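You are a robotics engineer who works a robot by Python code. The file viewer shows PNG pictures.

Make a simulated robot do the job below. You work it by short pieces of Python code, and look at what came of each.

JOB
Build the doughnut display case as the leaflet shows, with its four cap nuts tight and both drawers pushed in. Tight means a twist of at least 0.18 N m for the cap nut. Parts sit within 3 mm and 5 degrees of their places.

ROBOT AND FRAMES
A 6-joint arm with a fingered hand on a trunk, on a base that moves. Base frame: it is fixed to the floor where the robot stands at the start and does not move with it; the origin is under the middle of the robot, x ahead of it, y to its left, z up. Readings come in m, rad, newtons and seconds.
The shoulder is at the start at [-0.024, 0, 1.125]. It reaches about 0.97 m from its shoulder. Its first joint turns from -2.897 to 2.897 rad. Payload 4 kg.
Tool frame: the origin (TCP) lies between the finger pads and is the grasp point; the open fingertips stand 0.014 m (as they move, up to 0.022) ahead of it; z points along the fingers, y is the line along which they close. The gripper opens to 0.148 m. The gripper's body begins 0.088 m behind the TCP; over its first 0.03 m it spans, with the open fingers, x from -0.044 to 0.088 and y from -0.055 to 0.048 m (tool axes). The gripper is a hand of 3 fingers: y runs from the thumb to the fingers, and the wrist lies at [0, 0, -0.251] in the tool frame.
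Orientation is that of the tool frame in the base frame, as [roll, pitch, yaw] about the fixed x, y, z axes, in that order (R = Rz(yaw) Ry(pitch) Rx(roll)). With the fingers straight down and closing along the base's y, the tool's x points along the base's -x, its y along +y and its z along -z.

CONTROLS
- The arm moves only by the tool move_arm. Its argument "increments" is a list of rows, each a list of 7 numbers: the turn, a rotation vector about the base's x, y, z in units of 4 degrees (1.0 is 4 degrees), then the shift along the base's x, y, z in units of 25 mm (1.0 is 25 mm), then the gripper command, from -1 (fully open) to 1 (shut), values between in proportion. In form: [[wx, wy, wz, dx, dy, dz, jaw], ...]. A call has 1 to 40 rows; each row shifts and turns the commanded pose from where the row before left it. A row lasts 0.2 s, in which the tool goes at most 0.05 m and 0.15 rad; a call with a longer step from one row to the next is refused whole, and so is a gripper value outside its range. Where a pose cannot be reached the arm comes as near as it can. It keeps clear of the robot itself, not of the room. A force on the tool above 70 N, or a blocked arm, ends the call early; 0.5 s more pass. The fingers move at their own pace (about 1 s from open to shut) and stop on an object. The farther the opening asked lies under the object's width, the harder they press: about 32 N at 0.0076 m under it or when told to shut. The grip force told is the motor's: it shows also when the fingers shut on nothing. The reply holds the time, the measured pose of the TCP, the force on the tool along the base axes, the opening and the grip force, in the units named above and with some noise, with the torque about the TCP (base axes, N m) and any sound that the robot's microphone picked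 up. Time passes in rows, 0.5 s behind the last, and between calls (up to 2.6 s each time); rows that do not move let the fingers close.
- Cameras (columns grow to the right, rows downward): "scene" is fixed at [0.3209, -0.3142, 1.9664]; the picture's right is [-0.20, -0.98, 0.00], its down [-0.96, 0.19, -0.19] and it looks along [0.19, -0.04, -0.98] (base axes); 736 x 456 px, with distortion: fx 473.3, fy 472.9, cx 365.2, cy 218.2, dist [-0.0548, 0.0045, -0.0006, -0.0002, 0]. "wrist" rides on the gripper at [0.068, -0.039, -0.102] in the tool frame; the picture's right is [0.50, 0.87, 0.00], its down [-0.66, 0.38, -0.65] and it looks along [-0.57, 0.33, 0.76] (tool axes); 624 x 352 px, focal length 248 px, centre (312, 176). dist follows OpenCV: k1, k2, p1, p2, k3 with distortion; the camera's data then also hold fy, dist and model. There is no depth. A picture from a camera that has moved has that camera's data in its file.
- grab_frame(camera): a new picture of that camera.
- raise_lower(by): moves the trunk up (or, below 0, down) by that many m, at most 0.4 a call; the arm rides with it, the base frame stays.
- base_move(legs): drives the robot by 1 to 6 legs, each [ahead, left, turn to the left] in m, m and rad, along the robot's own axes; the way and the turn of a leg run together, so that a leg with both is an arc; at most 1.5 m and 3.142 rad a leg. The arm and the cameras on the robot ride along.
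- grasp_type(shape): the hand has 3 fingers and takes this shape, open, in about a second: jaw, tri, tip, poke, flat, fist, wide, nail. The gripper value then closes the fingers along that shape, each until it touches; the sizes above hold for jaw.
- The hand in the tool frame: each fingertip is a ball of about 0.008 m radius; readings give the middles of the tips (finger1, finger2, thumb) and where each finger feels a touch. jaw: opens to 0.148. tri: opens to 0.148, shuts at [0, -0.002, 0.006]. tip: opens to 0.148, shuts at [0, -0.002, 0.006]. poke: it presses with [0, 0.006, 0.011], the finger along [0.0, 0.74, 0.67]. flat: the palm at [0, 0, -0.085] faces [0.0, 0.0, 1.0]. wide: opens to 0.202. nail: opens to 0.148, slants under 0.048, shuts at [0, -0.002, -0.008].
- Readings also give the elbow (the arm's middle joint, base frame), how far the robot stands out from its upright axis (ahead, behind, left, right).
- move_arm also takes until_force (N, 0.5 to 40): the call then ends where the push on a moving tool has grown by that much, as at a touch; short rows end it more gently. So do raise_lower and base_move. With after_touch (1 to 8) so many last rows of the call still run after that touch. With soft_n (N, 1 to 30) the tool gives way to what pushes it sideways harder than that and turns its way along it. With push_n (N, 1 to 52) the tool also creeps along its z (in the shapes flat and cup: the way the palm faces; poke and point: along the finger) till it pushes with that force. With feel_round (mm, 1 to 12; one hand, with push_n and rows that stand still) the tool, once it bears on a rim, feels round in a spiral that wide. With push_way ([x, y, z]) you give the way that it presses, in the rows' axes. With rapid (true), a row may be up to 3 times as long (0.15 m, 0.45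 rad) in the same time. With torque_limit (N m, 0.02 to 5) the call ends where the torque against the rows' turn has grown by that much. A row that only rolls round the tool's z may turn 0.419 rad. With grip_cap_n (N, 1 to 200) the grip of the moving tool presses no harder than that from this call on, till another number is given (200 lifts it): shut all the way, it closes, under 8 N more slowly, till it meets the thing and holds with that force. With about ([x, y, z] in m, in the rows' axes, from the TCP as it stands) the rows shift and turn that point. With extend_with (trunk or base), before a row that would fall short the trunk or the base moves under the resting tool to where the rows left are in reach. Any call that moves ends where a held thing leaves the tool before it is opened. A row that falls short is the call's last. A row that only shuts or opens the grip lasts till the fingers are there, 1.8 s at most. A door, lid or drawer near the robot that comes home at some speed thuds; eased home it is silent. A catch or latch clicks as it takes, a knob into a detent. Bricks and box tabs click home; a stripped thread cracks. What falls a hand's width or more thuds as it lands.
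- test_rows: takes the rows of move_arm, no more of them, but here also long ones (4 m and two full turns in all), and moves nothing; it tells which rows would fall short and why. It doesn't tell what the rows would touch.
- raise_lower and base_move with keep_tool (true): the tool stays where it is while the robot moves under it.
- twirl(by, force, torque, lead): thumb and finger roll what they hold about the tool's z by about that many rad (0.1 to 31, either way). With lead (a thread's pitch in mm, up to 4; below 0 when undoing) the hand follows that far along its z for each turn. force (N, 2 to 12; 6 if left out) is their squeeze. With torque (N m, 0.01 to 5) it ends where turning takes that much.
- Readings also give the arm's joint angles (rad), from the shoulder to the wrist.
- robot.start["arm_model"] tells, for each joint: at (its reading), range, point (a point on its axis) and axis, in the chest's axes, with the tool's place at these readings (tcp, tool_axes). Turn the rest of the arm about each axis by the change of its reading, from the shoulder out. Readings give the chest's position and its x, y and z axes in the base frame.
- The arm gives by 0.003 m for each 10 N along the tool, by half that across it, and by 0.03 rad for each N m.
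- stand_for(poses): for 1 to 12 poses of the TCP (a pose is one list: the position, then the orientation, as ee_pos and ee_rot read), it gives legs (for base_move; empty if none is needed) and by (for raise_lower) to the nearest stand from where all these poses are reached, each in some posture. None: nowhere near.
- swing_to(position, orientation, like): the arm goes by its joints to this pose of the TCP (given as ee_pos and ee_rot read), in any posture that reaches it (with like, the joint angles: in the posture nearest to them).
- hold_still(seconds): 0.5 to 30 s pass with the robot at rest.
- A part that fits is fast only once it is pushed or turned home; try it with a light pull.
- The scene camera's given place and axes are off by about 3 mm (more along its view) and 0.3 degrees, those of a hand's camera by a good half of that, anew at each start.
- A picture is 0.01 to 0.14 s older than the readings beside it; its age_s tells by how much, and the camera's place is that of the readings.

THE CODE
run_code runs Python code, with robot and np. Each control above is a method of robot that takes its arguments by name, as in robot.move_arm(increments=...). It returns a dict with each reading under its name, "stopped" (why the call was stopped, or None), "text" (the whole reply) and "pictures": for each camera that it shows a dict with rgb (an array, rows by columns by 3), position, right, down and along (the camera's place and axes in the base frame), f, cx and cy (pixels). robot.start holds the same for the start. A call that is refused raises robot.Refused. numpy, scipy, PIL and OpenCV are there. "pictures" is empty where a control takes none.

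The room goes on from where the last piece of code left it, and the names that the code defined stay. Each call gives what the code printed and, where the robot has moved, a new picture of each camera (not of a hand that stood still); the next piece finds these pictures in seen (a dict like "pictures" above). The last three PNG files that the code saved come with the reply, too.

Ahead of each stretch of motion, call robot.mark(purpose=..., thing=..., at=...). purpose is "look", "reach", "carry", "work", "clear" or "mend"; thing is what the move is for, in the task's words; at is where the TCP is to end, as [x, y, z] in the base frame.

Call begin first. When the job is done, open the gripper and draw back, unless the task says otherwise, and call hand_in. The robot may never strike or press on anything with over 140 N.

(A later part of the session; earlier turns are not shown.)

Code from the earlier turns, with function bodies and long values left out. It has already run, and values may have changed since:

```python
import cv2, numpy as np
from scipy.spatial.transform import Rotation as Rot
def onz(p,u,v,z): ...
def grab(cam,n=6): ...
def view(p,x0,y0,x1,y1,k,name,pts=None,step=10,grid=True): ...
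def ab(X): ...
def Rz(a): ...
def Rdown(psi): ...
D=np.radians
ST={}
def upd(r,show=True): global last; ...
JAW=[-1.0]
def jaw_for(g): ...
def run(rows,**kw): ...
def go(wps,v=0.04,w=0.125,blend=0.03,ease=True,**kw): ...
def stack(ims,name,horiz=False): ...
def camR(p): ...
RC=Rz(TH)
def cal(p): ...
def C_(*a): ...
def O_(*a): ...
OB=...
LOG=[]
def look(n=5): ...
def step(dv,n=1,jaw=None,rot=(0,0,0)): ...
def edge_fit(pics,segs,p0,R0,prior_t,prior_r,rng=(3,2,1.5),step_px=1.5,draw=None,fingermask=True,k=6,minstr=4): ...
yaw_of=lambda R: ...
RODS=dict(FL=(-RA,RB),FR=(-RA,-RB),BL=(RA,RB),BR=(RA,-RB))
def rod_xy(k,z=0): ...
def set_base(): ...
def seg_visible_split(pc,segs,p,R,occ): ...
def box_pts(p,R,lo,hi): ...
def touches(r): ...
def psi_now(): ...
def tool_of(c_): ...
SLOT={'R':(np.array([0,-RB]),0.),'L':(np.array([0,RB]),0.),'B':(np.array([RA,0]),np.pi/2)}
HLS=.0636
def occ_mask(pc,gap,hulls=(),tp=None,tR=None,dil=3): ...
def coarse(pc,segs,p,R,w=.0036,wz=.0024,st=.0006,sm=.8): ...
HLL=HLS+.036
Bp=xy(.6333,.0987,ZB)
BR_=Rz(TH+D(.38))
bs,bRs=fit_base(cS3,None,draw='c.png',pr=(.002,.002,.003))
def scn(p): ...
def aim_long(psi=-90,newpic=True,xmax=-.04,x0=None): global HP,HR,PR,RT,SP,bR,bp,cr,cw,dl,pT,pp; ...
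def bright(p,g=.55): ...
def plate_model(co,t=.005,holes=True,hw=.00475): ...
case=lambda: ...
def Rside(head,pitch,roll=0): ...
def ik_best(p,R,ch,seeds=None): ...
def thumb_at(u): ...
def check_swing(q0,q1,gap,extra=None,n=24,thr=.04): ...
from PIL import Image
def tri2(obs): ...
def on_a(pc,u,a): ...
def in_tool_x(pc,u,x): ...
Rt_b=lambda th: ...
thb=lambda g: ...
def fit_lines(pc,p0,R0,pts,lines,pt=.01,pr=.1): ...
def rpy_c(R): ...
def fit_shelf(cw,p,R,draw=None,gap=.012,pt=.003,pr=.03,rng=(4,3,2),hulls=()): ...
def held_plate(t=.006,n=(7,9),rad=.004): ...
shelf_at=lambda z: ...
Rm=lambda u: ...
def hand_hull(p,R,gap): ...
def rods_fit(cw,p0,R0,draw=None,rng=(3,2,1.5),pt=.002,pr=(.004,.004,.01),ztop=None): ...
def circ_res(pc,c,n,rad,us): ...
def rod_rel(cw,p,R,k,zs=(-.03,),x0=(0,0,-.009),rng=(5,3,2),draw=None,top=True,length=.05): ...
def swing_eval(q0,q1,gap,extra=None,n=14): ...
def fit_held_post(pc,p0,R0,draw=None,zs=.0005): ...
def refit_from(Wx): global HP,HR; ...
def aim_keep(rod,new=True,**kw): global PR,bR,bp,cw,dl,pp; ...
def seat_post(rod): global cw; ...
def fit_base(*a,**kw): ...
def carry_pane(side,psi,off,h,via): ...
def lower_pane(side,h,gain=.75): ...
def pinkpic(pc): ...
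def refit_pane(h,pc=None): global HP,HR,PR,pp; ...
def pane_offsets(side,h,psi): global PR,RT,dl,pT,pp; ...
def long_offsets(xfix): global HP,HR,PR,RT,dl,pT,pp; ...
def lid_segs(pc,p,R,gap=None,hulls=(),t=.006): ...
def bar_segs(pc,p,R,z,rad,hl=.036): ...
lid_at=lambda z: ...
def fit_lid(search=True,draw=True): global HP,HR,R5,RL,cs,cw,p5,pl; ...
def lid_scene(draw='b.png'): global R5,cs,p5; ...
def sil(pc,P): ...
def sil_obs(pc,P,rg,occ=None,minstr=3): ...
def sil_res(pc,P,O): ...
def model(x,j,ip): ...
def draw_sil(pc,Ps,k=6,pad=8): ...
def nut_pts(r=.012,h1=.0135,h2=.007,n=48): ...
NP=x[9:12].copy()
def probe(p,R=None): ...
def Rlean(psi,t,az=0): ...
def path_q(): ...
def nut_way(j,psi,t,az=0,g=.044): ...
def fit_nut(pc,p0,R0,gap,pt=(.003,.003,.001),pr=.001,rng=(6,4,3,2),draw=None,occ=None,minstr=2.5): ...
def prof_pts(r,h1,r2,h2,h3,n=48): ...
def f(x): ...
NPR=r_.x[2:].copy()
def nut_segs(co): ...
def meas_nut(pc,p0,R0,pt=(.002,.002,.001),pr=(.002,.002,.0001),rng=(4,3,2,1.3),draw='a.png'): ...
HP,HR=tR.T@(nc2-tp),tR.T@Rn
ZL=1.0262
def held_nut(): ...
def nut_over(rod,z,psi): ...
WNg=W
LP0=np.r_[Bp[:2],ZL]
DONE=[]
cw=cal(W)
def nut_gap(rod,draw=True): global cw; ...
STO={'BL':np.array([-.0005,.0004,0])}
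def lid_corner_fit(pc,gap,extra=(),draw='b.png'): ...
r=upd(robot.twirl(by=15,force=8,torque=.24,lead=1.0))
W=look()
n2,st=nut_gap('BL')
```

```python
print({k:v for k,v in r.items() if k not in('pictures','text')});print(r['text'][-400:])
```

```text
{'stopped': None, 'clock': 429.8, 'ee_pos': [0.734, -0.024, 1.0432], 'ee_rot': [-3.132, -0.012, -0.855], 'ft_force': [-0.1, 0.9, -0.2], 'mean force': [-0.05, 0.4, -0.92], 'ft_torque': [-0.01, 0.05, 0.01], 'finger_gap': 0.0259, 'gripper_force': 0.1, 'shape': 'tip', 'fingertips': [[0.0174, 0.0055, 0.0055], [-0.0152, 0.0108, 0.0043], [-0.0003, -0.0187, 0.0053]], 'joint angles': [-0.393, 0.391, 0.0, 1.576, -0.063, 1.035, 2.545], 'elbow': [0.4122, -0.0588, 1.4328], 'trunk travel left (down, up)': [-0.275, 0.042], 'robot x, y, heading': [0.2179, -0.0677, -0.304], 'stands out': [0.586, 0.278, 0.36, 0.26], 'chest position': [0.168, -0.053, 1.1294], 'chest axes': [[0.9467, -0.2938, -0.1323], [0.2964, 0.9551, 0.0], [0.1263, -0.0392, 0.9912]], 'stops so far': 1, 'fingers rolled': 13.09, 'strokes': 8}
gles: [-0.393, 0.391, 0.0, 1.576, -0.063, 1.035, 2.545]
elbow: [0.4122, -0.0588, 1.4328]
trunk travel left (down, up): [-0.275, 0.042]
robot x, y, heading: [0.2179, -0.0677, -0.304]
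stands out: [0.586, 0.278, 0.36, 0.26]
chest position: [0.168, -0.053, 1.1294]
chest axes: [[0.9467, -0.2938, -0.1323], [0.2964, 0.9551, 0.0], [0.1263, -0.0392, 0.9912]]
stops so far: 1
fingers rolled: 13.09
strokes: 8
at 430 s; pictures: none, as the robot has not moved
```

```python
def spin_rows(ang,n,jaw,dz=0.,axis_off=None):
    """ang>0: clockwise from above, about the vertical through TCP+axis_off"""
    o=np.zeros(3) if axis_off is None else np.r_[axis_off[:2],0];rows=[]
    for i in range(n):
        a0,a1=-ang*i/n,-ang*(i+1)/n;d=(Rz(a0)@o-Rz(a1)@o)+[0,0,dz/n]
        rows.append([0.,0.,float(-ang/n/D(4)),*[float(v) for v in d/.025],jaw])
    return rows
tp,tR=tool_of(cw);off=tR@np.array([.0003,-.0017,0])
r=run(step([0,0,0],1,jaw=jaw_for(.034))+spin_rows(-1.2,5,jaw_for(.034),dz=-.002,axis_off=off))
r=run(step([0,0,0],3,jaw=jaw_for(.010)),grip_cap_n=20);print(touches(r));T0_=r['ft_torque'][2]
j0=ST['q'][6]
r=run(spin_rows(.9,22,JAW[0],axis_off=ST['R']@np.array([.0003,-.0017,0])),torque_limit=.23);print(r['stopped'],ST['q'][6]-j0,touches(r))
r=upd(robot.hold_still(seconds=.5));print([l for l in r['text'].split('\n') if 'mean' in l or 'torque' in l])
```

```text
t 431.9 stop None | ab [0.7073 0.2066 1.0428] F [-0.1, 0.6, 2.7] T [-0.02, 0.08, -0.01] gap 0.0343 grip 0.0
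t 433.1 stop None | ab [0.7049 0.2051 1.0426] F [-4.6, 1.1, 2.4] T [-0.06, 0.08, 0.06] gap 0.0178 grip 19.6
['fingertips: [[0.0119, 0.0068, 0.0044], [-0.0119, 0.0061, 0.004], [-0.0005, -0.0145, 0.0045]]', 'touch: [[0.011, 0.0065, 0.0056], [-0.0091, 0.0055, 0.0083], [0.0006, -0.0136, 0.0047]]']
t 440.1 stop None | ab [0.7022 0.2062 1.0439] F [-3.4, 4.7, 6.5] T [-0.07, 0.11, 0.14] gap 0.0172 grip 19.9
None 0.9249999999999998 ['fingertips: [[0.0203, 0.0033, 0.0068], [-0.0066, 0.0041, -0.0003], [-0.0005, -0.0135, 0.0036]]', 'touch: [[0.0176, 0.0046, 0.0098], [-0.0058, 0.0026, 0.0061], [0.002, -0.0119, 0.0035]]']
t 440.6 stop None | ab [0.7023 0.2062 1.0439] F [-4.5, 4.8, 6.4] T [-0.09, 0.13, 0.19] gap 0.0172 grip 20.4
['mean force: [-3.76, 5.17, 6.32]', 'ft_torque: [-0.09, 0.13, 0.19]']
at 441 s; pictures: scene, wrist
```

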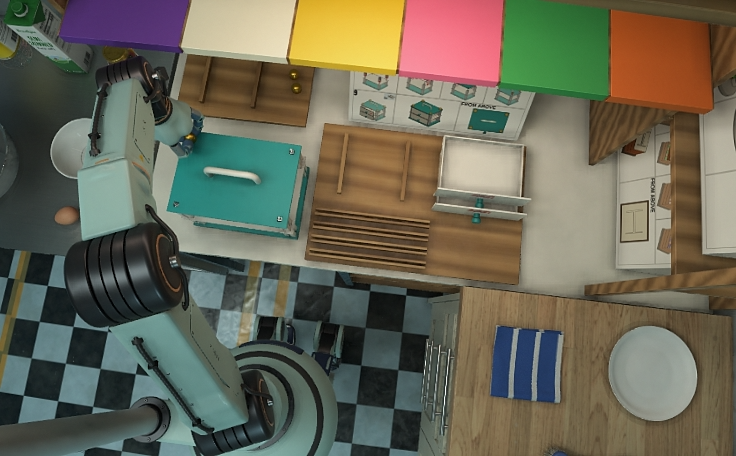

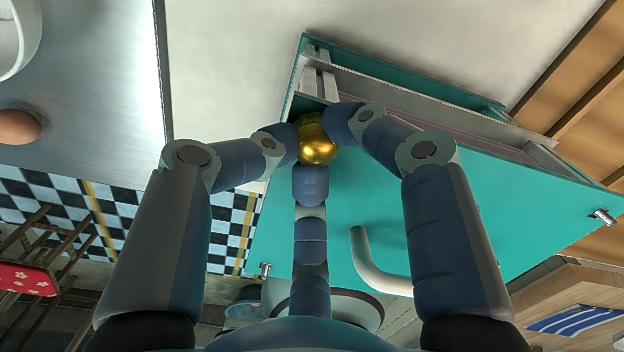

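```python
rn=ST['R']@np.array([.0067,-.0015,0]);print('torque about nut',.165-np.cross(rn,[-3.76,5.17,6.32])[2])
Wslip=look(3)
r=run(step([0,0,0],2,jaw=jaw_for(.038)));print(touches(r))
W=look();SP=grab('scene',10);n2,st=nut_gap('BL')
cs=scn(SP);S=[s_ for s_ in plate_model(BR_.T@(cs['position']-LP0),t=.006,holes=False) if s_[0][2]==0 and s_[1][2]==0 and not(s_[0][1]<0 and s_[1][1]<0)]
m=np.zeros((456,736),np.uint8);m[:160,:212]=1
p5,R5=edge_fit([cs],seg_visible_split(cs,S,LP0,BR_,m),LP0,BR_,(.003,.003,.0003),(.0005,.0005,.02),rng=(2.5,2,1.5));print('scene lid',ab(p5),rpy_c(R5),edge_fit.info)
view(np.clip((W['rgbf']/255)**.7*300,0,255).astype(np.uint8),240,80,390,200,8,'c.png')
```

```text
torque about nut 0.13981423330131731
cam in tool [ 0.0672 -0.0389 -0.1018] [-0.25 -0.08 -0.07]
t 442.7 stop None | ab [0.7023 0.2063 1.0442] F [0.4, -0.1, -0.2] T [-0.05, -0.01, 0.02] gap 0.0387 grip 0.0
['fingertips: [[0.0238, 0.013, 0.0059], [-0.0224, 0.0137, 0.006], [0.0008, -0.0268, 0.0065]]']
cam in tool [ 0.0667 -0.0386 -0.1017] [-0.18 -0.09  0.08]
lid [0.6322 0.1012 1.0279] [ 0.02 -0.14  0.2 ] nut - stud foot [0.22 0.4  2.61] nut in tool [ 2.5 -5.  13.5] (53, 0.3465626969293921)
scene lid [0.6344 0.0989 1.0266] [-0.   -0.01 -1.13] (150, 0.18056797891467405)
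at 443 s; pictures: scene, wrist, b.png, a.png, c.png
```

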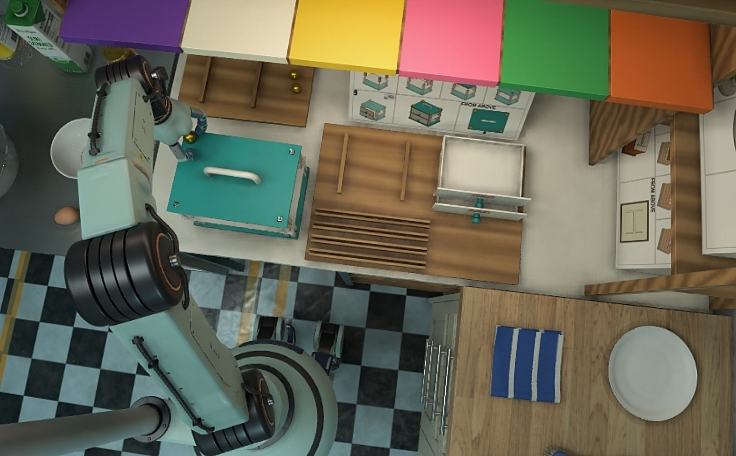

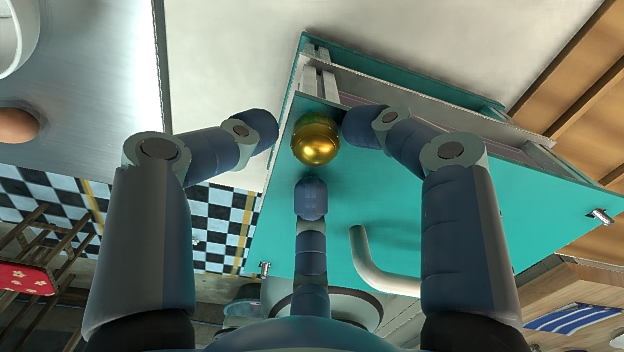

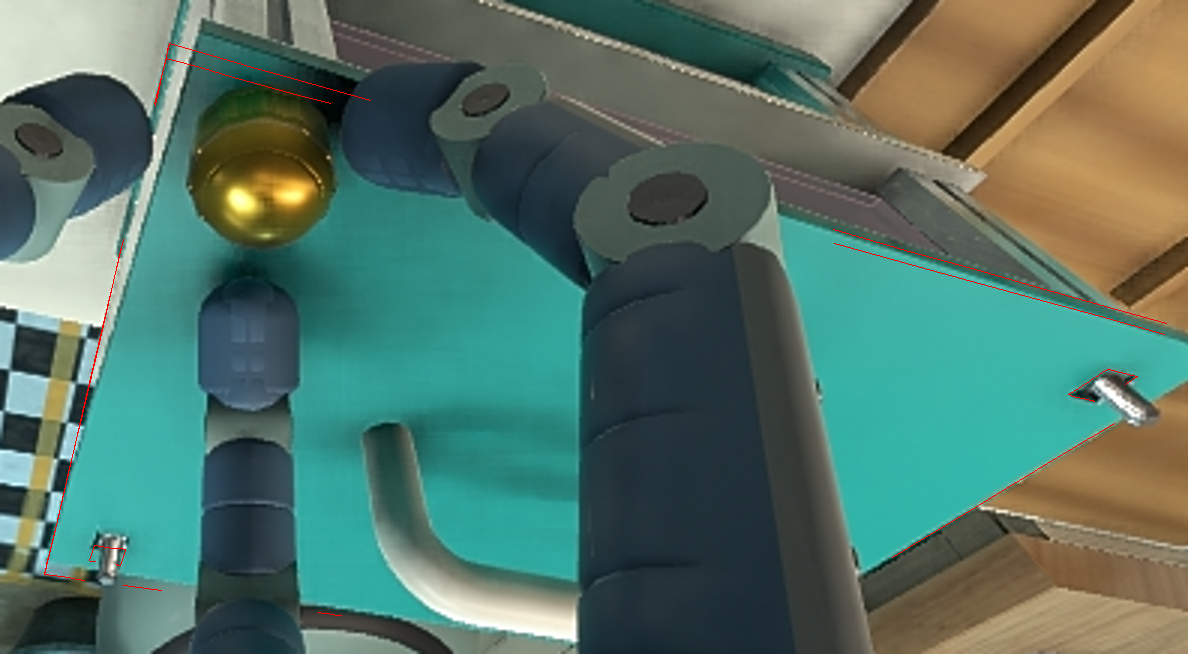

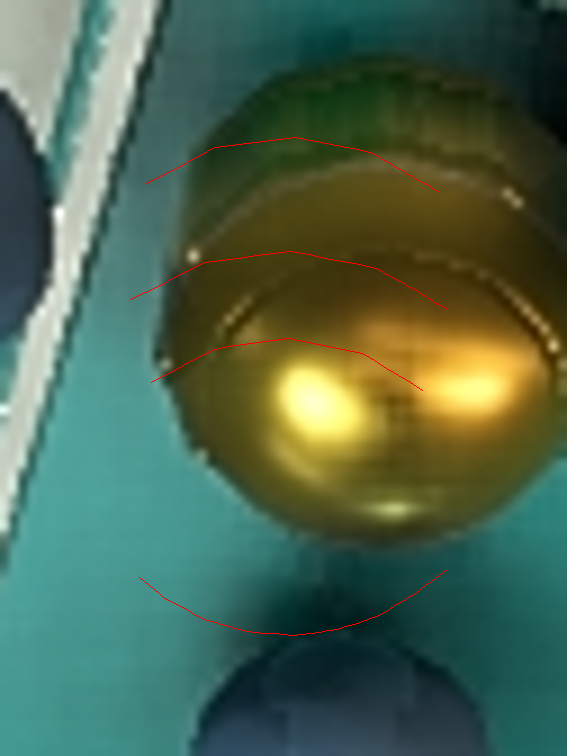

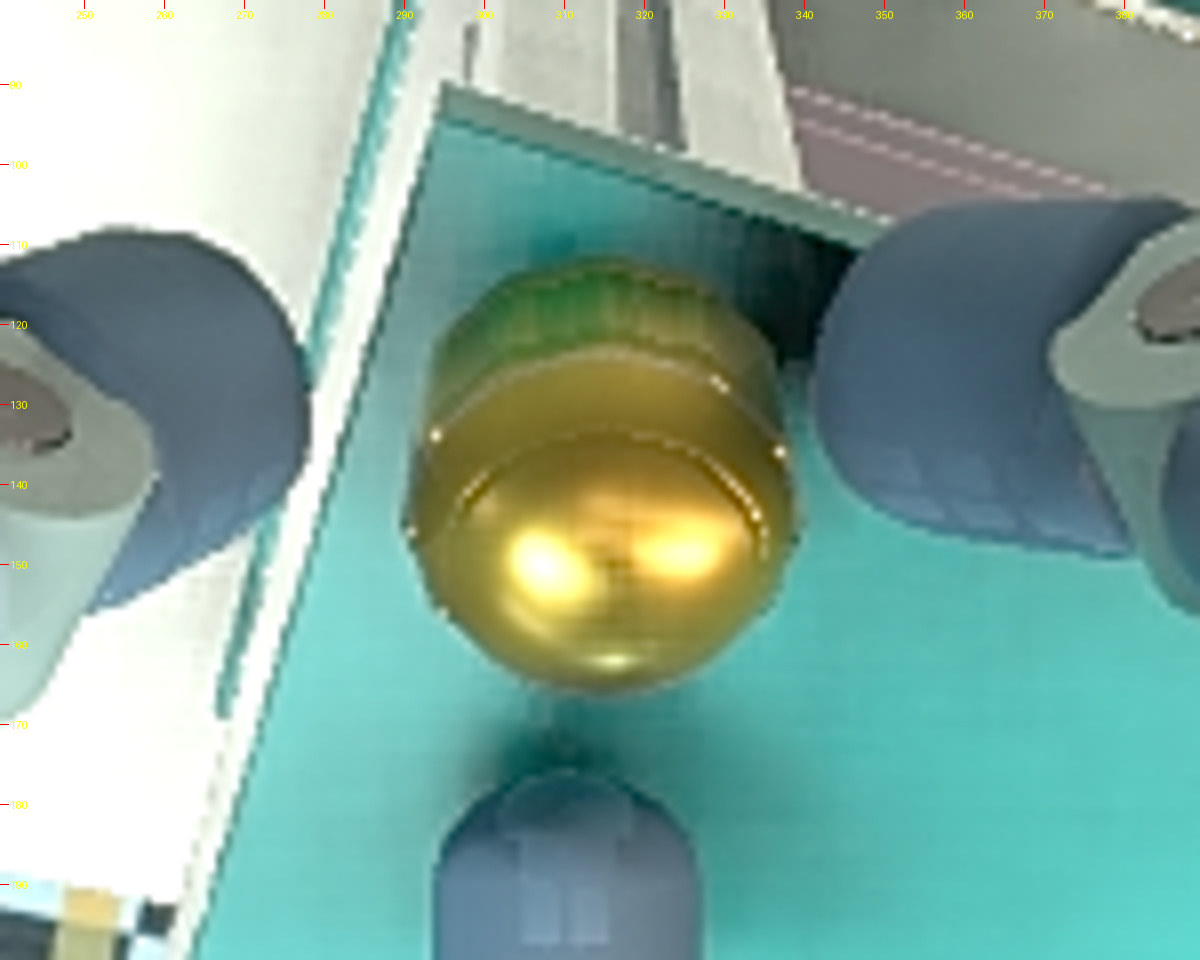

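```python
def rebase(p,R):
    global Bp,BR_,LP0
    Bp=np.r_[p[:2],.872];BR_=Rz(np.arctan2(R[1,0],R[0,0]));LP0=np.r_[Bp[:2],ZL];set_base();A=ab(Bp);y=D(yaw_of(BR_))
    OB['lid']=O_((A[0],A[1],1.023),(.089,.125,.004),y);OB['handle']=O_((A[0],A[1],1.05),(.0065,.057,.0235),y);OB['shelf']=O_((A[0],A[1],.946),(.089,.125,.003),y)
    for k in RODS:
        P=ab(rod_xy(k));OB['set'+k]=O_((P[0],P[1],.872+.0745),(.012,.012,.0745),y)
        if k in DONE: OB['cap'+k]=C_(P[0],P[1],.0128,1.02,1.048)
    for k in list(OB):
        if k in('setR0','setL0','setB0','setR1','setL1','setB1'): OB.pop(k)
    for sd,(c,yy) in SLOT.items():
        P=ab(Bp+BR_@np.r_[c,0]);OB['wall'+sd]=O_((P[0],P[1],.946),((HLL if sd=='B' else HLS),.002,.074),y+yy)
Bp_old,BR_old=Bp.copy(),BR_.copy()
_scn_ref=(Bp_old,BR_old)
def scn(p):
    q=dict(cal(p));T=_scn_ref[1]@bRs.T;c_=cal(p);q['position']=_scn_ref[0]+T@(c_['position']-bs);q['right'],q['down'],q['along']=(T@camR(c_)).T;return q
rebase(p5,R5)
n2,st=nut_gap('BL')
G=lambda W_:np.clip((W_['rgbf']/255)**.7*300,0,255).astype(np.uint8)
ims=[]
for W_ in(WNg,Wslip):
    view(G(W_),245,90,385,215,6,'t.png');ims.append(Image.open('t.png').copy())
stack(ims,'c.png',True)
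```

```text
lid [0.634  0.0995 1.0266] [-0.08  0.01 -1.38] nut - stud foot [ 0.02 -0.05  0.1 ] nut in tool [ 7.8 -2.  17.8] (90, 0.3521123857888173)
at 443 s; pictures: a.png, t.png, c.png
```

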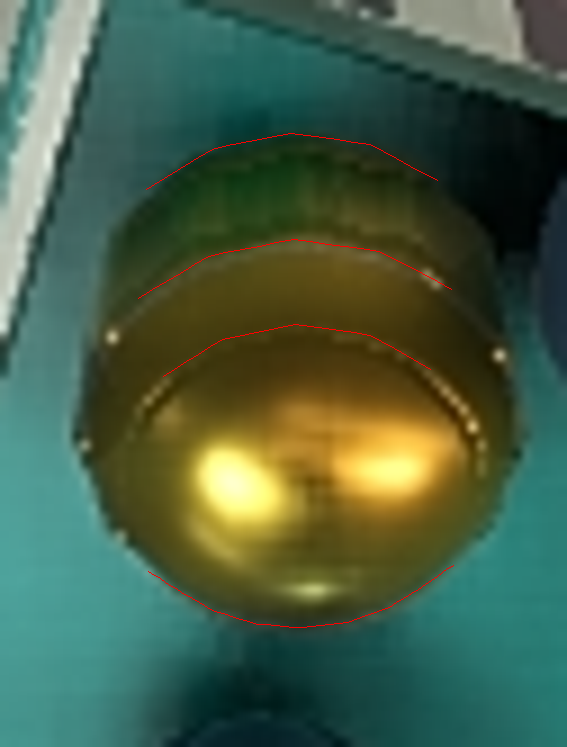

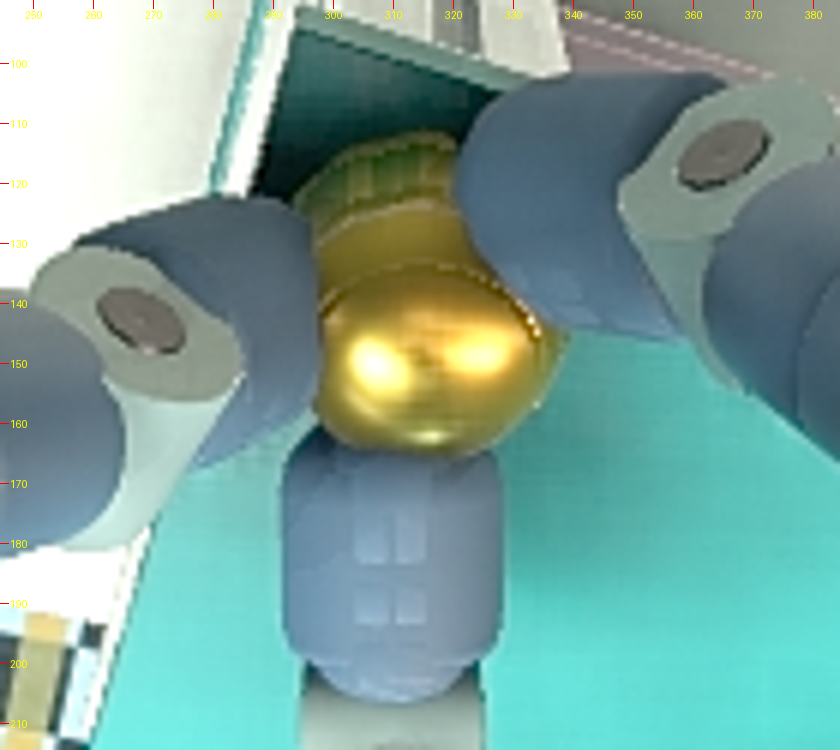

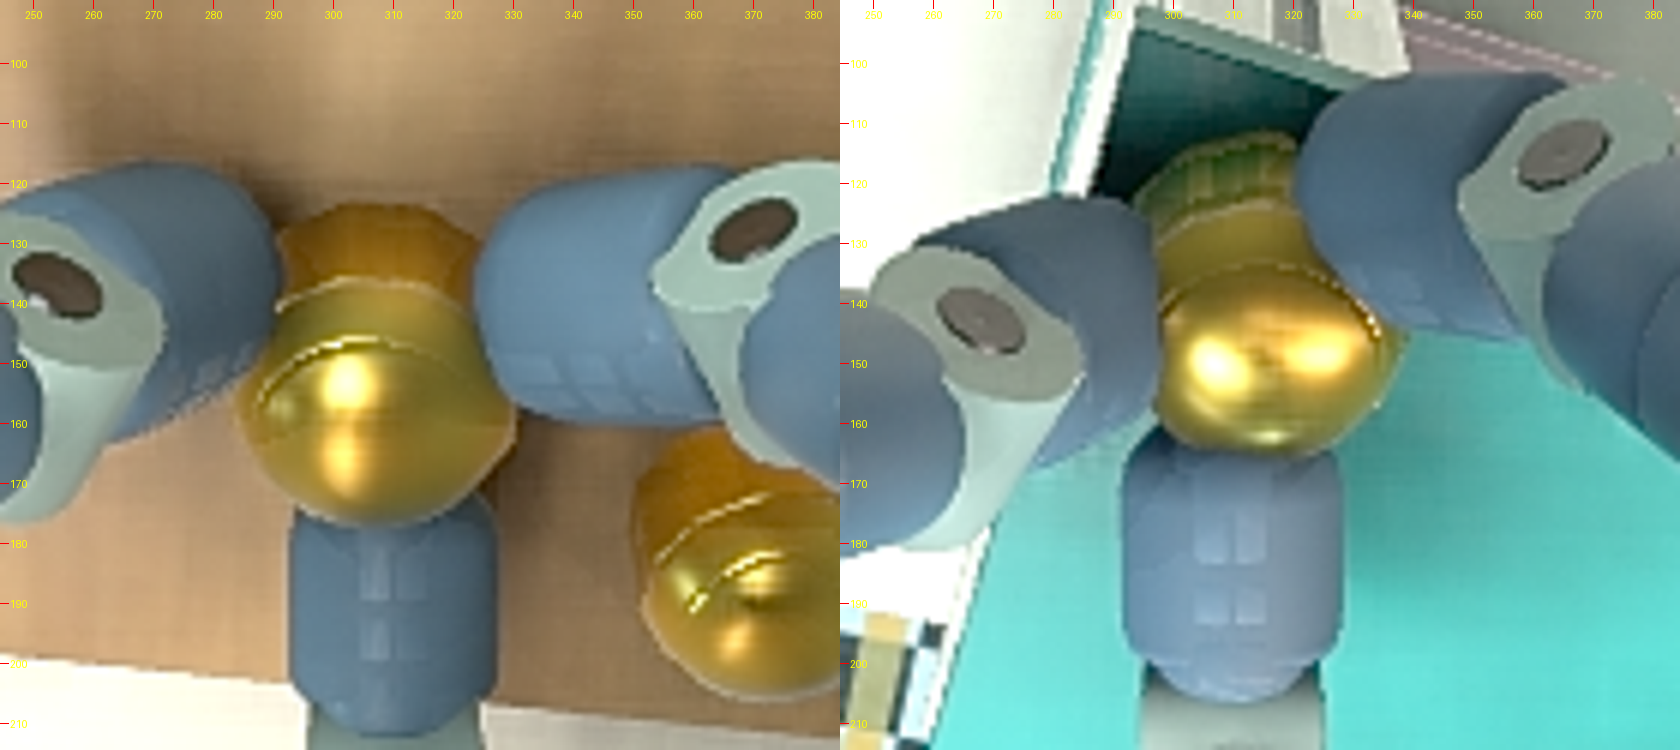

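```python
print(psi_now())
tp,tR=tool_of(cw);nut_w=ST['p']+ST['R']@(tR.T@(n2-tp)-np.array([.0012,-.0006,0]))
Rt=Rdown(D(-140));pt_=np.r_[(nut_w-Rt@np.array([0,-.0007,0]))[:2],ST['p'][2]+.0005]
robot.mark(purpose='mend',thing='cap nut',at=list(pt_))
r=go([(ST['p']+(pt_-ST['p'])*.9,ST['R']),(pt_,Rt)],v=.02,w=.14,blend=.001)
r=run(step([0,0,-.008],8),until_force=3);print(touches(r))
W=look();n2,st=nut_gap('BL',draw=False)
```

```text
-193.03487061902905
t 444.9 stop None | ab [0.7127 0.2044 1.0427] F [-0.5, 0.3, 3.5] T [-0.06, 0.04, 0.01] gap 0.0384 grip 0.1
t 446.1 stop stopped in row 4: the force on the tool changed by as much as was asked; the commanded pose now lies on the row's line, as far along as the tool got | ab [0.7127 0.2041 1.0429] F [1.2, -0.1, 1.6] T [-0.05, -0.03, 0.0] gap 0.0384 grip 0.0
['fingertips: [[0.0233, 0.0132, 0.0063], [-0.0245, 0.0135, 0.0059], [0.0008, -0.0268, 0.0065]]', 'touch: [-, [-0.0224, 0.0148, 0.0153], -]']
cam in tool [ 0.0669 -0.04   -0.1017] [-0.19 -0.11 -0.07]
lid [0.6337 0.0985 1.0261] [-0.05  0.12 -1.32] nut - stud foot [0.35 0.02 0.28] nut in tool [-0.7 -3.1 16.9] (87, 0.3069297764622527)
at 446 s; pictures: scene, wrist
```

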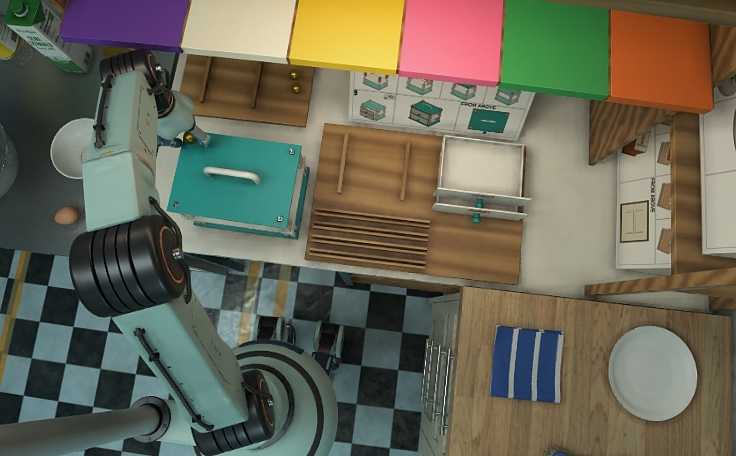

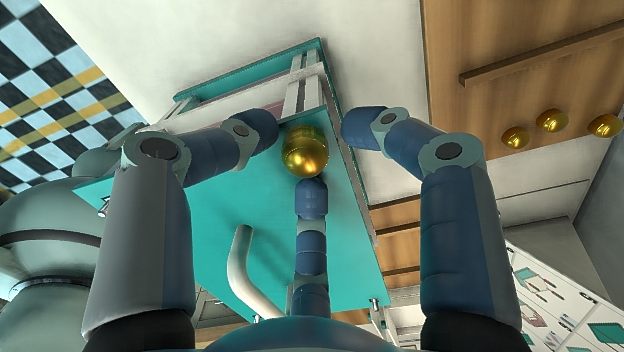

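```python
import inspect
print(last['text'])
print(NP, NPR, STO, DONE, HP, HR)
p=grab('wrist',4);s=grab('scene',4)
from PIL import Image
Image.fromarray(p['rgb']).resize((1248,704),Image.LANCZOS).save('a.png')
Image.fromarray(s['rgb']).resize((1472,912),Image.LANCZOS).save('b.png')
```

```text
clock: 446.1
ee_pos: [0.7408, -0.0286, 1.0429]
ee_rot: [-3.135, -0.001, 0.371]
ft_force: [1.2, -0.1, 1.6]
ft_torque: [-0.05, -0.03, 0.0]
finger_gap: 0.0384
gripper_force: 0.0
shape: tip
fingertips: [[0.0233, 0.0132, 0.0063], [-0.0245, 0.0135, 0.0059], [0.0008, -0.0268, 0.0065]]
touch: [-, [-0.0224, 0.0148, 0.0153], -]
joint angles: [-0.38, 0.419, 0.0, 1.531, -0.049, 1.073, 1.3]
elbow: [0.42, -0.0616, 1.4272]
joints allow a turn about the tool's z of: [1.571, -4.189]
trunk travel left (down, up): [-0.275, 0.042]
robot x, y, heading: [0.2179, -0.0677, -0.304]
stands out: [0.553, 0.278, 0.36, 0.26]
chest position: [0.1681, -0.053, 1.1303]
chest axes: [[0.9467, -0.2938, -0.1322], [0.2964, 0.9551, 0.0], [0.1263, -0.0392, 0.9912]]
stops so far: 1
stopped in row 4: the force on the tool changed by as much as was asked; the commanded pose now lies on the row's line, as far along as the tool got
[0.0124 0.0109 0.01  ] [0.0128 0.0127 0.0101 0.0171 0.021 ] {'BL': array([-0.0005,  0.0004,  0.    ])} [] [ 0.0016 -0.0028  0.0147] [[ 0.6336  0.7737 -0.0032]
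 [ 0.7736 -0.6337  0.0053]
 [ 0.0021 -0.0058 -1.    ]]
at 446 s; pictures: a.png, b.png
```

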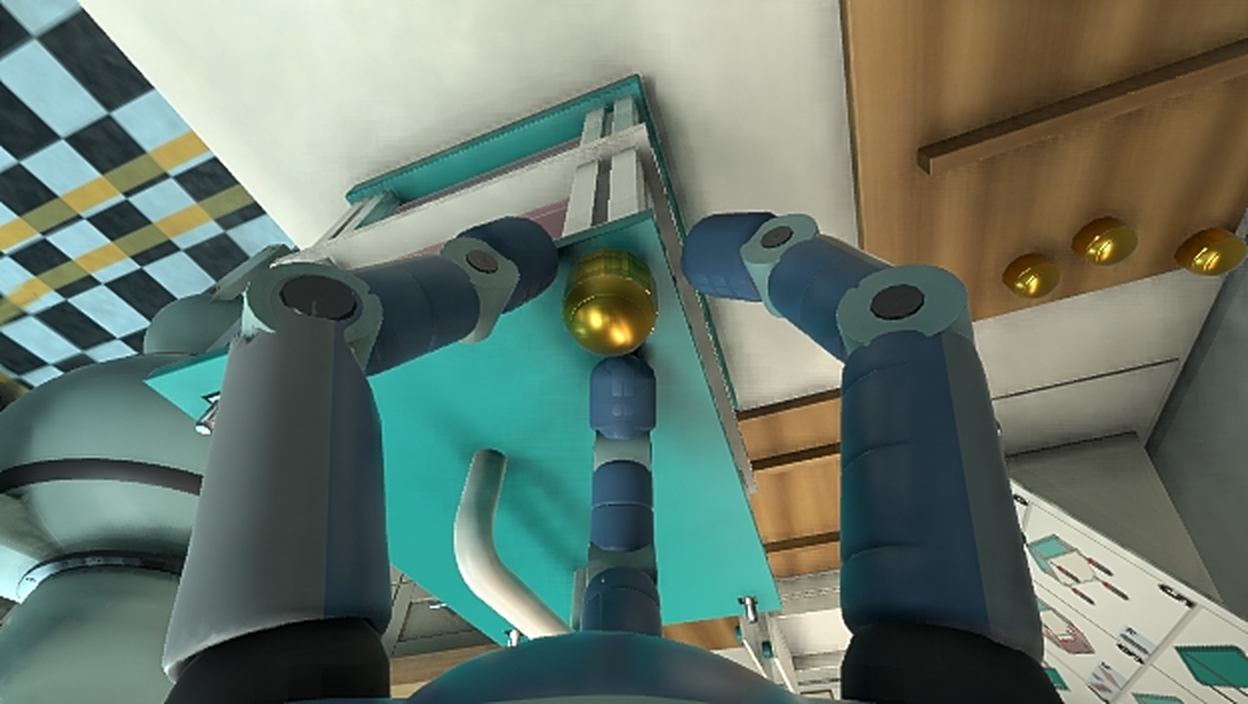

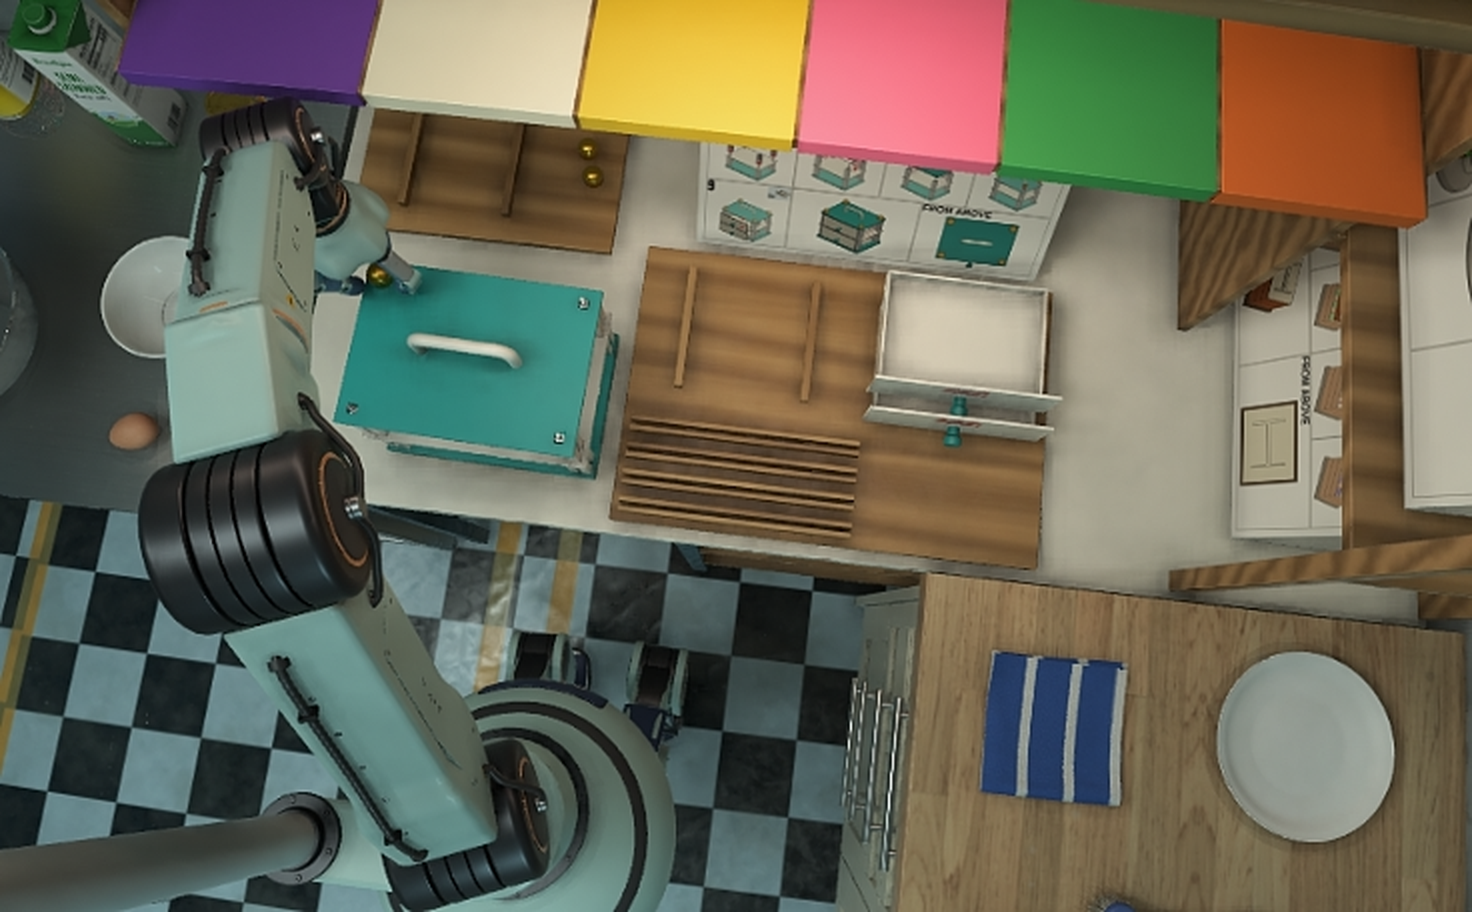

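```python
def tipc(r=None):
    r=last if r is None else r
    T=np.array(r['fingertips']);A=2*(T[1:,:2]-T[0,:2]);b_=(T[1:,:2]**2).sum(1)-(T[0,:2]**2).sum();c=np.linalg.solve(A,b_)
    print('tips centre',(c*1e3).round(1),'radius',round(np.linalg.norm(T[0,:2]-c)*1e3,1),'z',(T[:,2]*1e3).round(1),'touch',r['touch']);return c
dv=ST['R']@np.array([-.0019,-.0020,0]);dv[2]=0
robot.mark(purpose='work',thing='cap nut',at=[float(v) for v in ST['p']+dv])
r=run(step(dv,1,jaw_for(.034))+step([0,0,0],1,jaw_for(.012))+step([0,0,0],2,jaw_for(.012)),grip_cap_n=12)
tipc()
```

```text
t 447.4 stop None | ab [0.7094 0.2055 1.0425] F [0.3, -0.6, -0.2] T [0.05, 0.03, 0.01] gap 0.0302 grip 12.0
tips centre [-1.  -1.2] radius 17.8 z [3.3 3.9 4.5] touch [[0.0104, 0.0057, 0.003], [-0.0109, 0.0059, 0.0022], [-0.0007, -0.0139, 0.0027]]
at 447 s; pictures: scene, wrist
```

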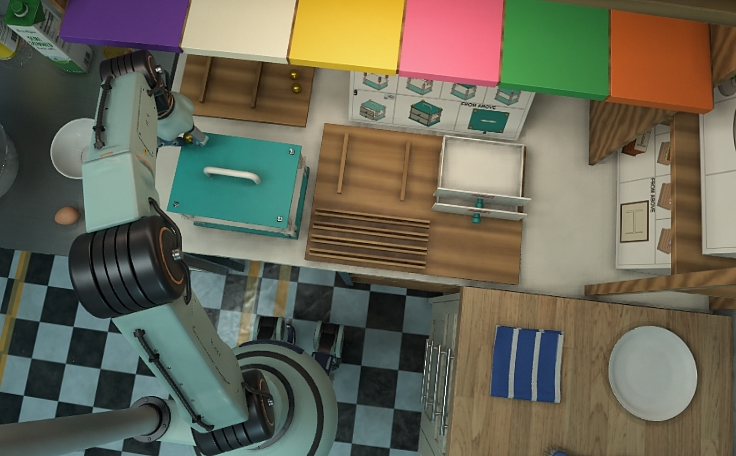

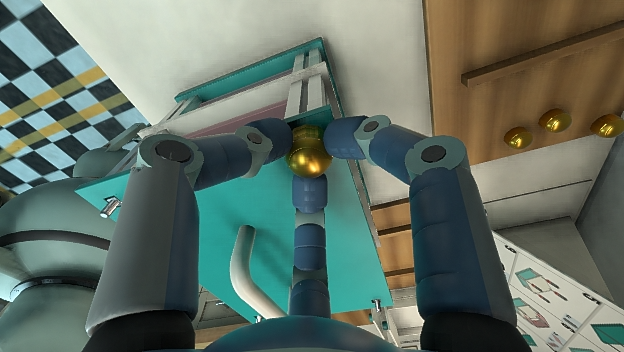

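```python
c0=look(3);R_0=ST['R'].copy();T0=np.array(last['fingertips'])
off=ST['R']@np.array([-.0005,-.0012,0])
r=run(spin_rows(.7,14,JAW[0],0,off),torque_limit=.25)
print(r['text'].split('\n')[-1]);print('turned',Rot.from_matrix(ST['R']@R_0.T).as_rotvec().round(3));tipc();print(touches(r))
```

```text
cam in tool [ 0.0676 -0.0387 -0.1013] [-0.19 -0.04 -0.07]
t 453.1 stop None | ab [0.7083 0.2044 1.0417] F [-1.0, 2.7, -1.2] T [0.0, -0.01, 0.1] gap 0.0296 grip 12.1
stops so far: 1
turned [-0.     0.003 -0.693]
tips centre [ 1.  -0.2] radius 17.7 z [4.  3.2 3.6] touch [[0.0115, 0.0059, 0.0025], [-0.011, 0.0023, 0.0016], [0.0017, -0.0131, 0.0041]]
['fingertips: [[0.0169, 0.0075, 0.004], [-0.016, 0.0047, 0.0032], [0.0005, -0.0179, 0.0036]]', 'touch: [[0.0115, 0.0059, 0.0025], [-0.011, 0.0023, 0.0016], [0.0017, -0.0131, 0.0041]]']
at 453 s; pictures: scene, wrist
```

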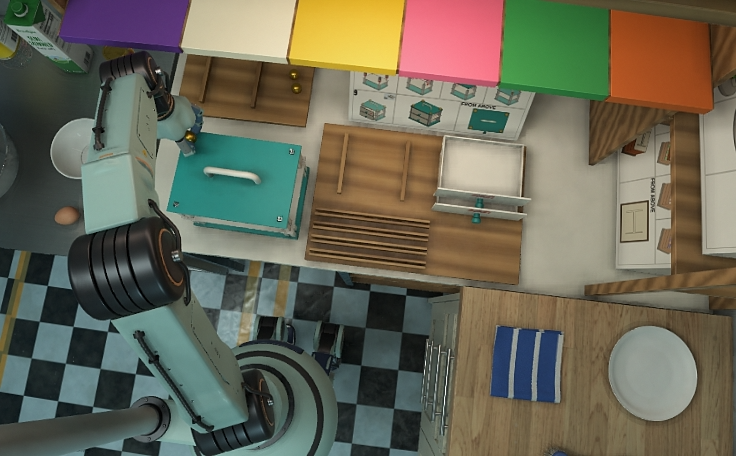

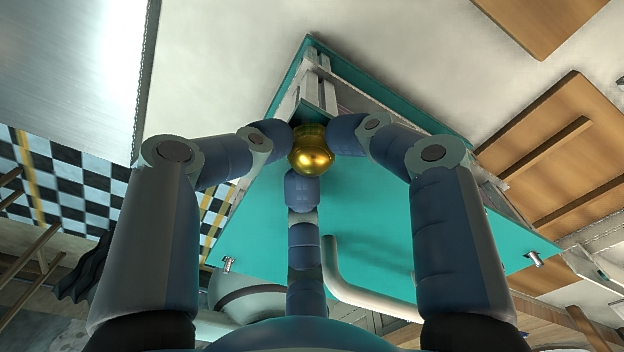

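```python
def ftmean(n=12):
    fr=[robot.grab_frame(camera='wrist') for i in range(n)]
    if 'ft_torque' not in fr[0]: print(fr[0].keys());return
    F=np.array([f['ft_force'] for f in fr]);T=np.array([f['ft_torque'] for f in fr]);print('F',F.mean(0).round(2),'T',T.mean(0).round(3),'sd',T.std(0).round(3));return F.mean(0),T.mean(0)
ftmean()
c1=look(8)
def crop(p,box=(270,105,350,195),s=8,g=.6):
    a=(p['rgbf'][box[1]:box[3],box[0]:box[2]]/255)**g*255
    return Image.fromarray(a.astype(np.uint8)).resize(((box[2]-box[0])*s,(box[3]-box[1])*s),Image.BICUBIC)
A,B=crop(c0),crop(c1);im=Image.new('RGB',(A.width*2,A.height));im.paste(A,(0,0));im.paste(B,(A.width,0));im.save('a.png')
```

```text
dict_keys(['stopped', 'text', 'taken', 'pictures'])
cam in tool [ 0.0682 -0.0403 -0.1017] [-0.16 -0.07 -0.02]
at 453 s; pictures: a.png
```

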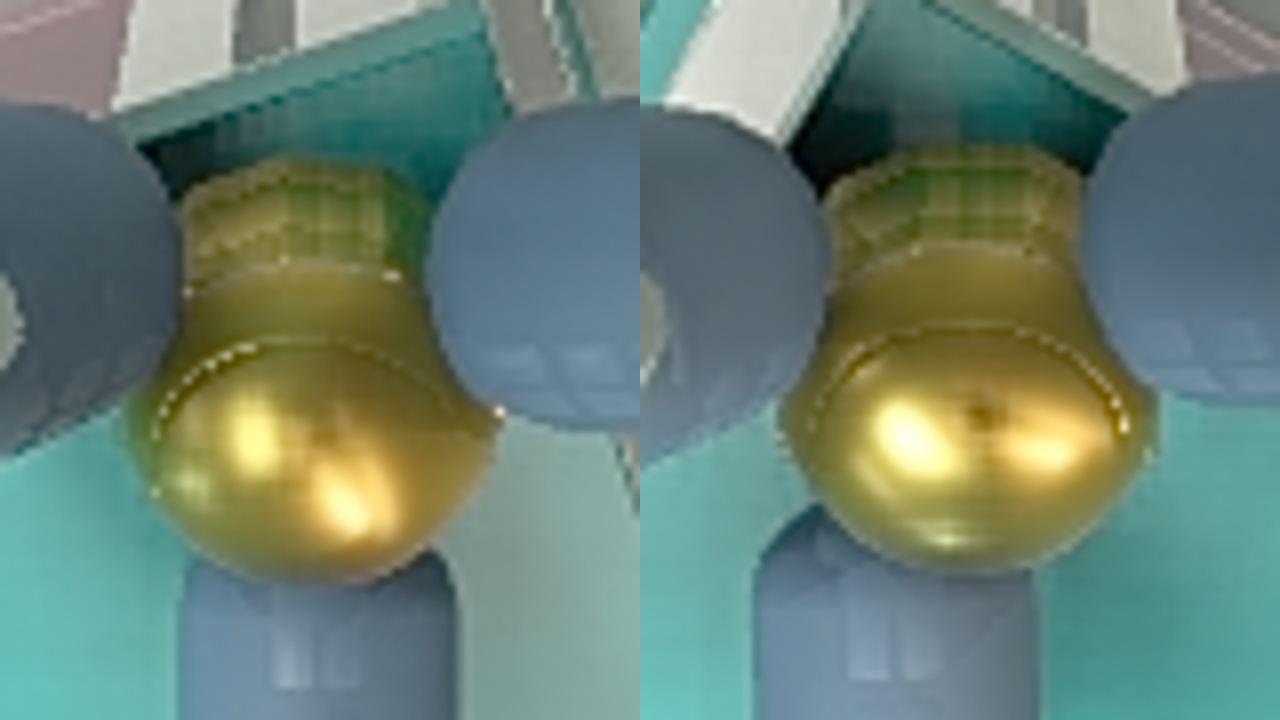

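```python
r=robot.hold_still(seconds=1.0);upd(r);print(r['text']);tipc()
```

```text
t 454.1 stop None | ab [0.7081 0.2047 1.0419] F [-1.1, 3.5, 0.4] T [0.01, 0.04, 0.11] gap 0.0281 grip 12.6
clock: 454.1
ee_pos: [0.7366, -0.0266, 1.0419]
ee_rot: [-3.133, 0.002, -0.326]
ft_force: [-1.1, 3.5, 0.4]
mean force: [-0.49, 2.77, -0.02]
ft_torque: [0.01, 0.04, 0.11]
finger_gap: 0.0281
gripper_force: 12.6
shape: tip
fingertips: [[0.0169, 0.0075, 0.004], [-0.015, 0.0049, 0.003], [0.0005, -0.0179, 0.0036]]
touch: [[0.0129, 0.0059, 0.0027], [-0.0098, 0.0027, 0.0027], [0.0019, -0.0124, 0.0039]]
joint angles: [-0.382, 0.407, 0.0, 1.553, -0.047, 1.058, 1.998]
elbow: [0.4189, -0.0616, 1.4269]
trunk travel left (down, up): [-0.275, 0.042]
robot x, y, heading: [0.2179, -0.0677, -0.304]
stands out: [0.577, 0.278, 0.361, 0.26]
chest position: [0.1682, -0.0526, 1.1303]
chest axes: [[0.9467, -0.2938, -0.1321], [0.2964, 0.9551, -0.0003], [0.1263, -0.0388, 0.9912]]
stops so far: 1
tips centre [ 1.5 -0.6] radius 17.4 z [4.  3.  3.6] touch [[0.0129, 0.0059, 0.0027], [-0.0098, 0.0027, 0.0027], [0.0019, -0.0124, 0.0039]]
at 454 s; pictures: scene, wrist
```

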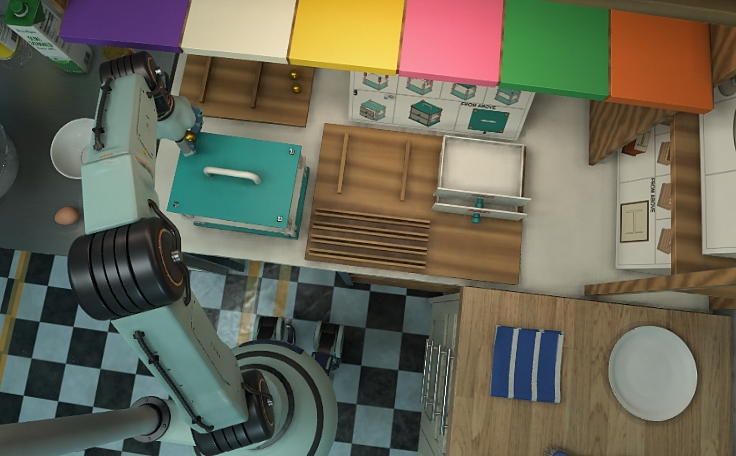

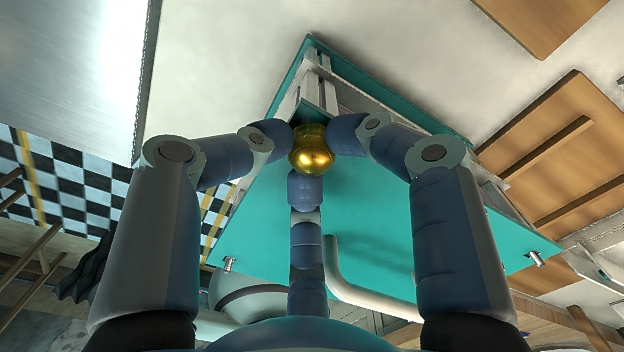

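```python
r=run(step([-.0002,.001,-.004],4)+step([0,0,0],3),grip_cap_n=22,until_force=16);tipc();print(r.get('mean force'))
print('tip heights over lid',((ST['p'][2]-np.array(r['fingertips'])[:,2]-ZL)*1e3).round(1))
```

```text
t 455.7 stop None | ab [0.7077 0.2055 1.041 ] F [0.5, 0.2, 6.0] T [-0.08, -0.03, 0.02] gap 0.0295 grip 21.7
tips centre [ 1.9 -0.4] radius 17.0 z [4.  3.4 3.2] touch [[0.0129, 0.0063, 0.003], [-0.0103, 0.0047, 0.0017], [0.0019, -0.0127, 0.0026]]
[0.45, 1.19, 5.98]
tip heights over lid [10.8 11.4 11.6]
at 456 s; pictures: scene, wrist
```

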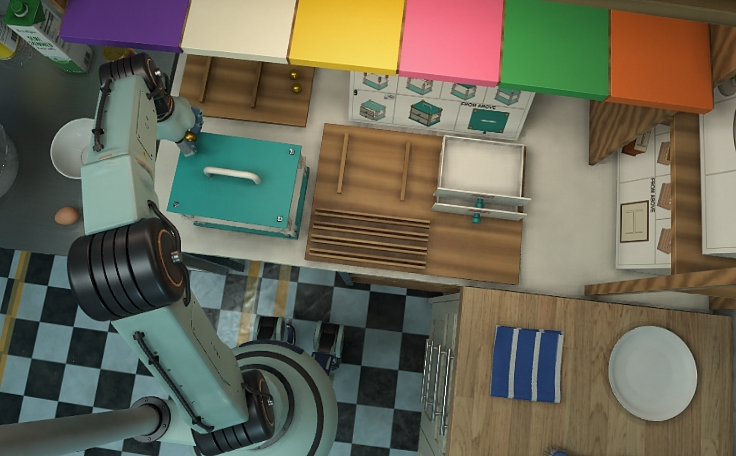

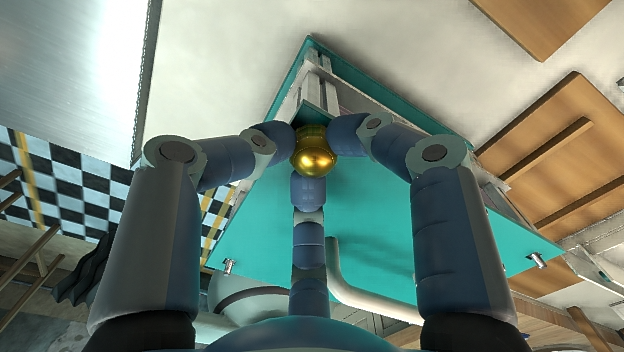

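```python
c0=look(6);R_0=ST['R'].copy()
off=ST['R']@np.array([.0005,-.0008,0])
r=run(step([0,0,0],2)+spin_rows(.6,15,JAW[0],0,off),grip_cap_n=30,torque_limit=.24)
print(r['text'].split('\n')[-1]);print('turned',Rot.from_matrix(ST['R']@R_0.T).as_rotvec().round(3));tipc()
print('tip heights over lid',((ST['p'][2]-np.array(r['fingertips'])[:,2]-ZL)*1e3).round(1))
c1=look(8)
A,B=crop(c0),crop(c1);im=Image.new('RGB',(A.width*2,A.height));im.paste(A,(0,0));im.paste(B,(A.width,0));im.save('a.png')
```

```text
cam in tool [ 0.0667 -0.0394 -0.1021] [-0.19  0.02  0.08]
t 460.4 stop stopped in row 16: the torque grew by the amount asked; the commanded pose is now the measured one | ab [0.7089 0.2051 1.0402] F [2.6, -0.3, 0.0] T [0.0, 0.06, 0.29] gap 0.029 grip 30.6
stopped in row 16: the torque grew by the amount asked; the commanded pose is now the measured one
turned [ 0.003  0.004 -0.491]
tips centre [ 0.4 -0.1] radius 15.9 z [2.8 3.6 2.7] touch [[0.0122, 0.0041, 0.0019], [-0.0099, 0.0073, 0.0023], [0.0004, -0.0108, 0.0036]]
tip heights over lid [11.2 10.4 11.3]
cam in tool [ 0.0672 -0.0398 -0.1015] [-0.3  -0.04 -0.24]
at 460 s; pictures: scene, wrist, a.png
```

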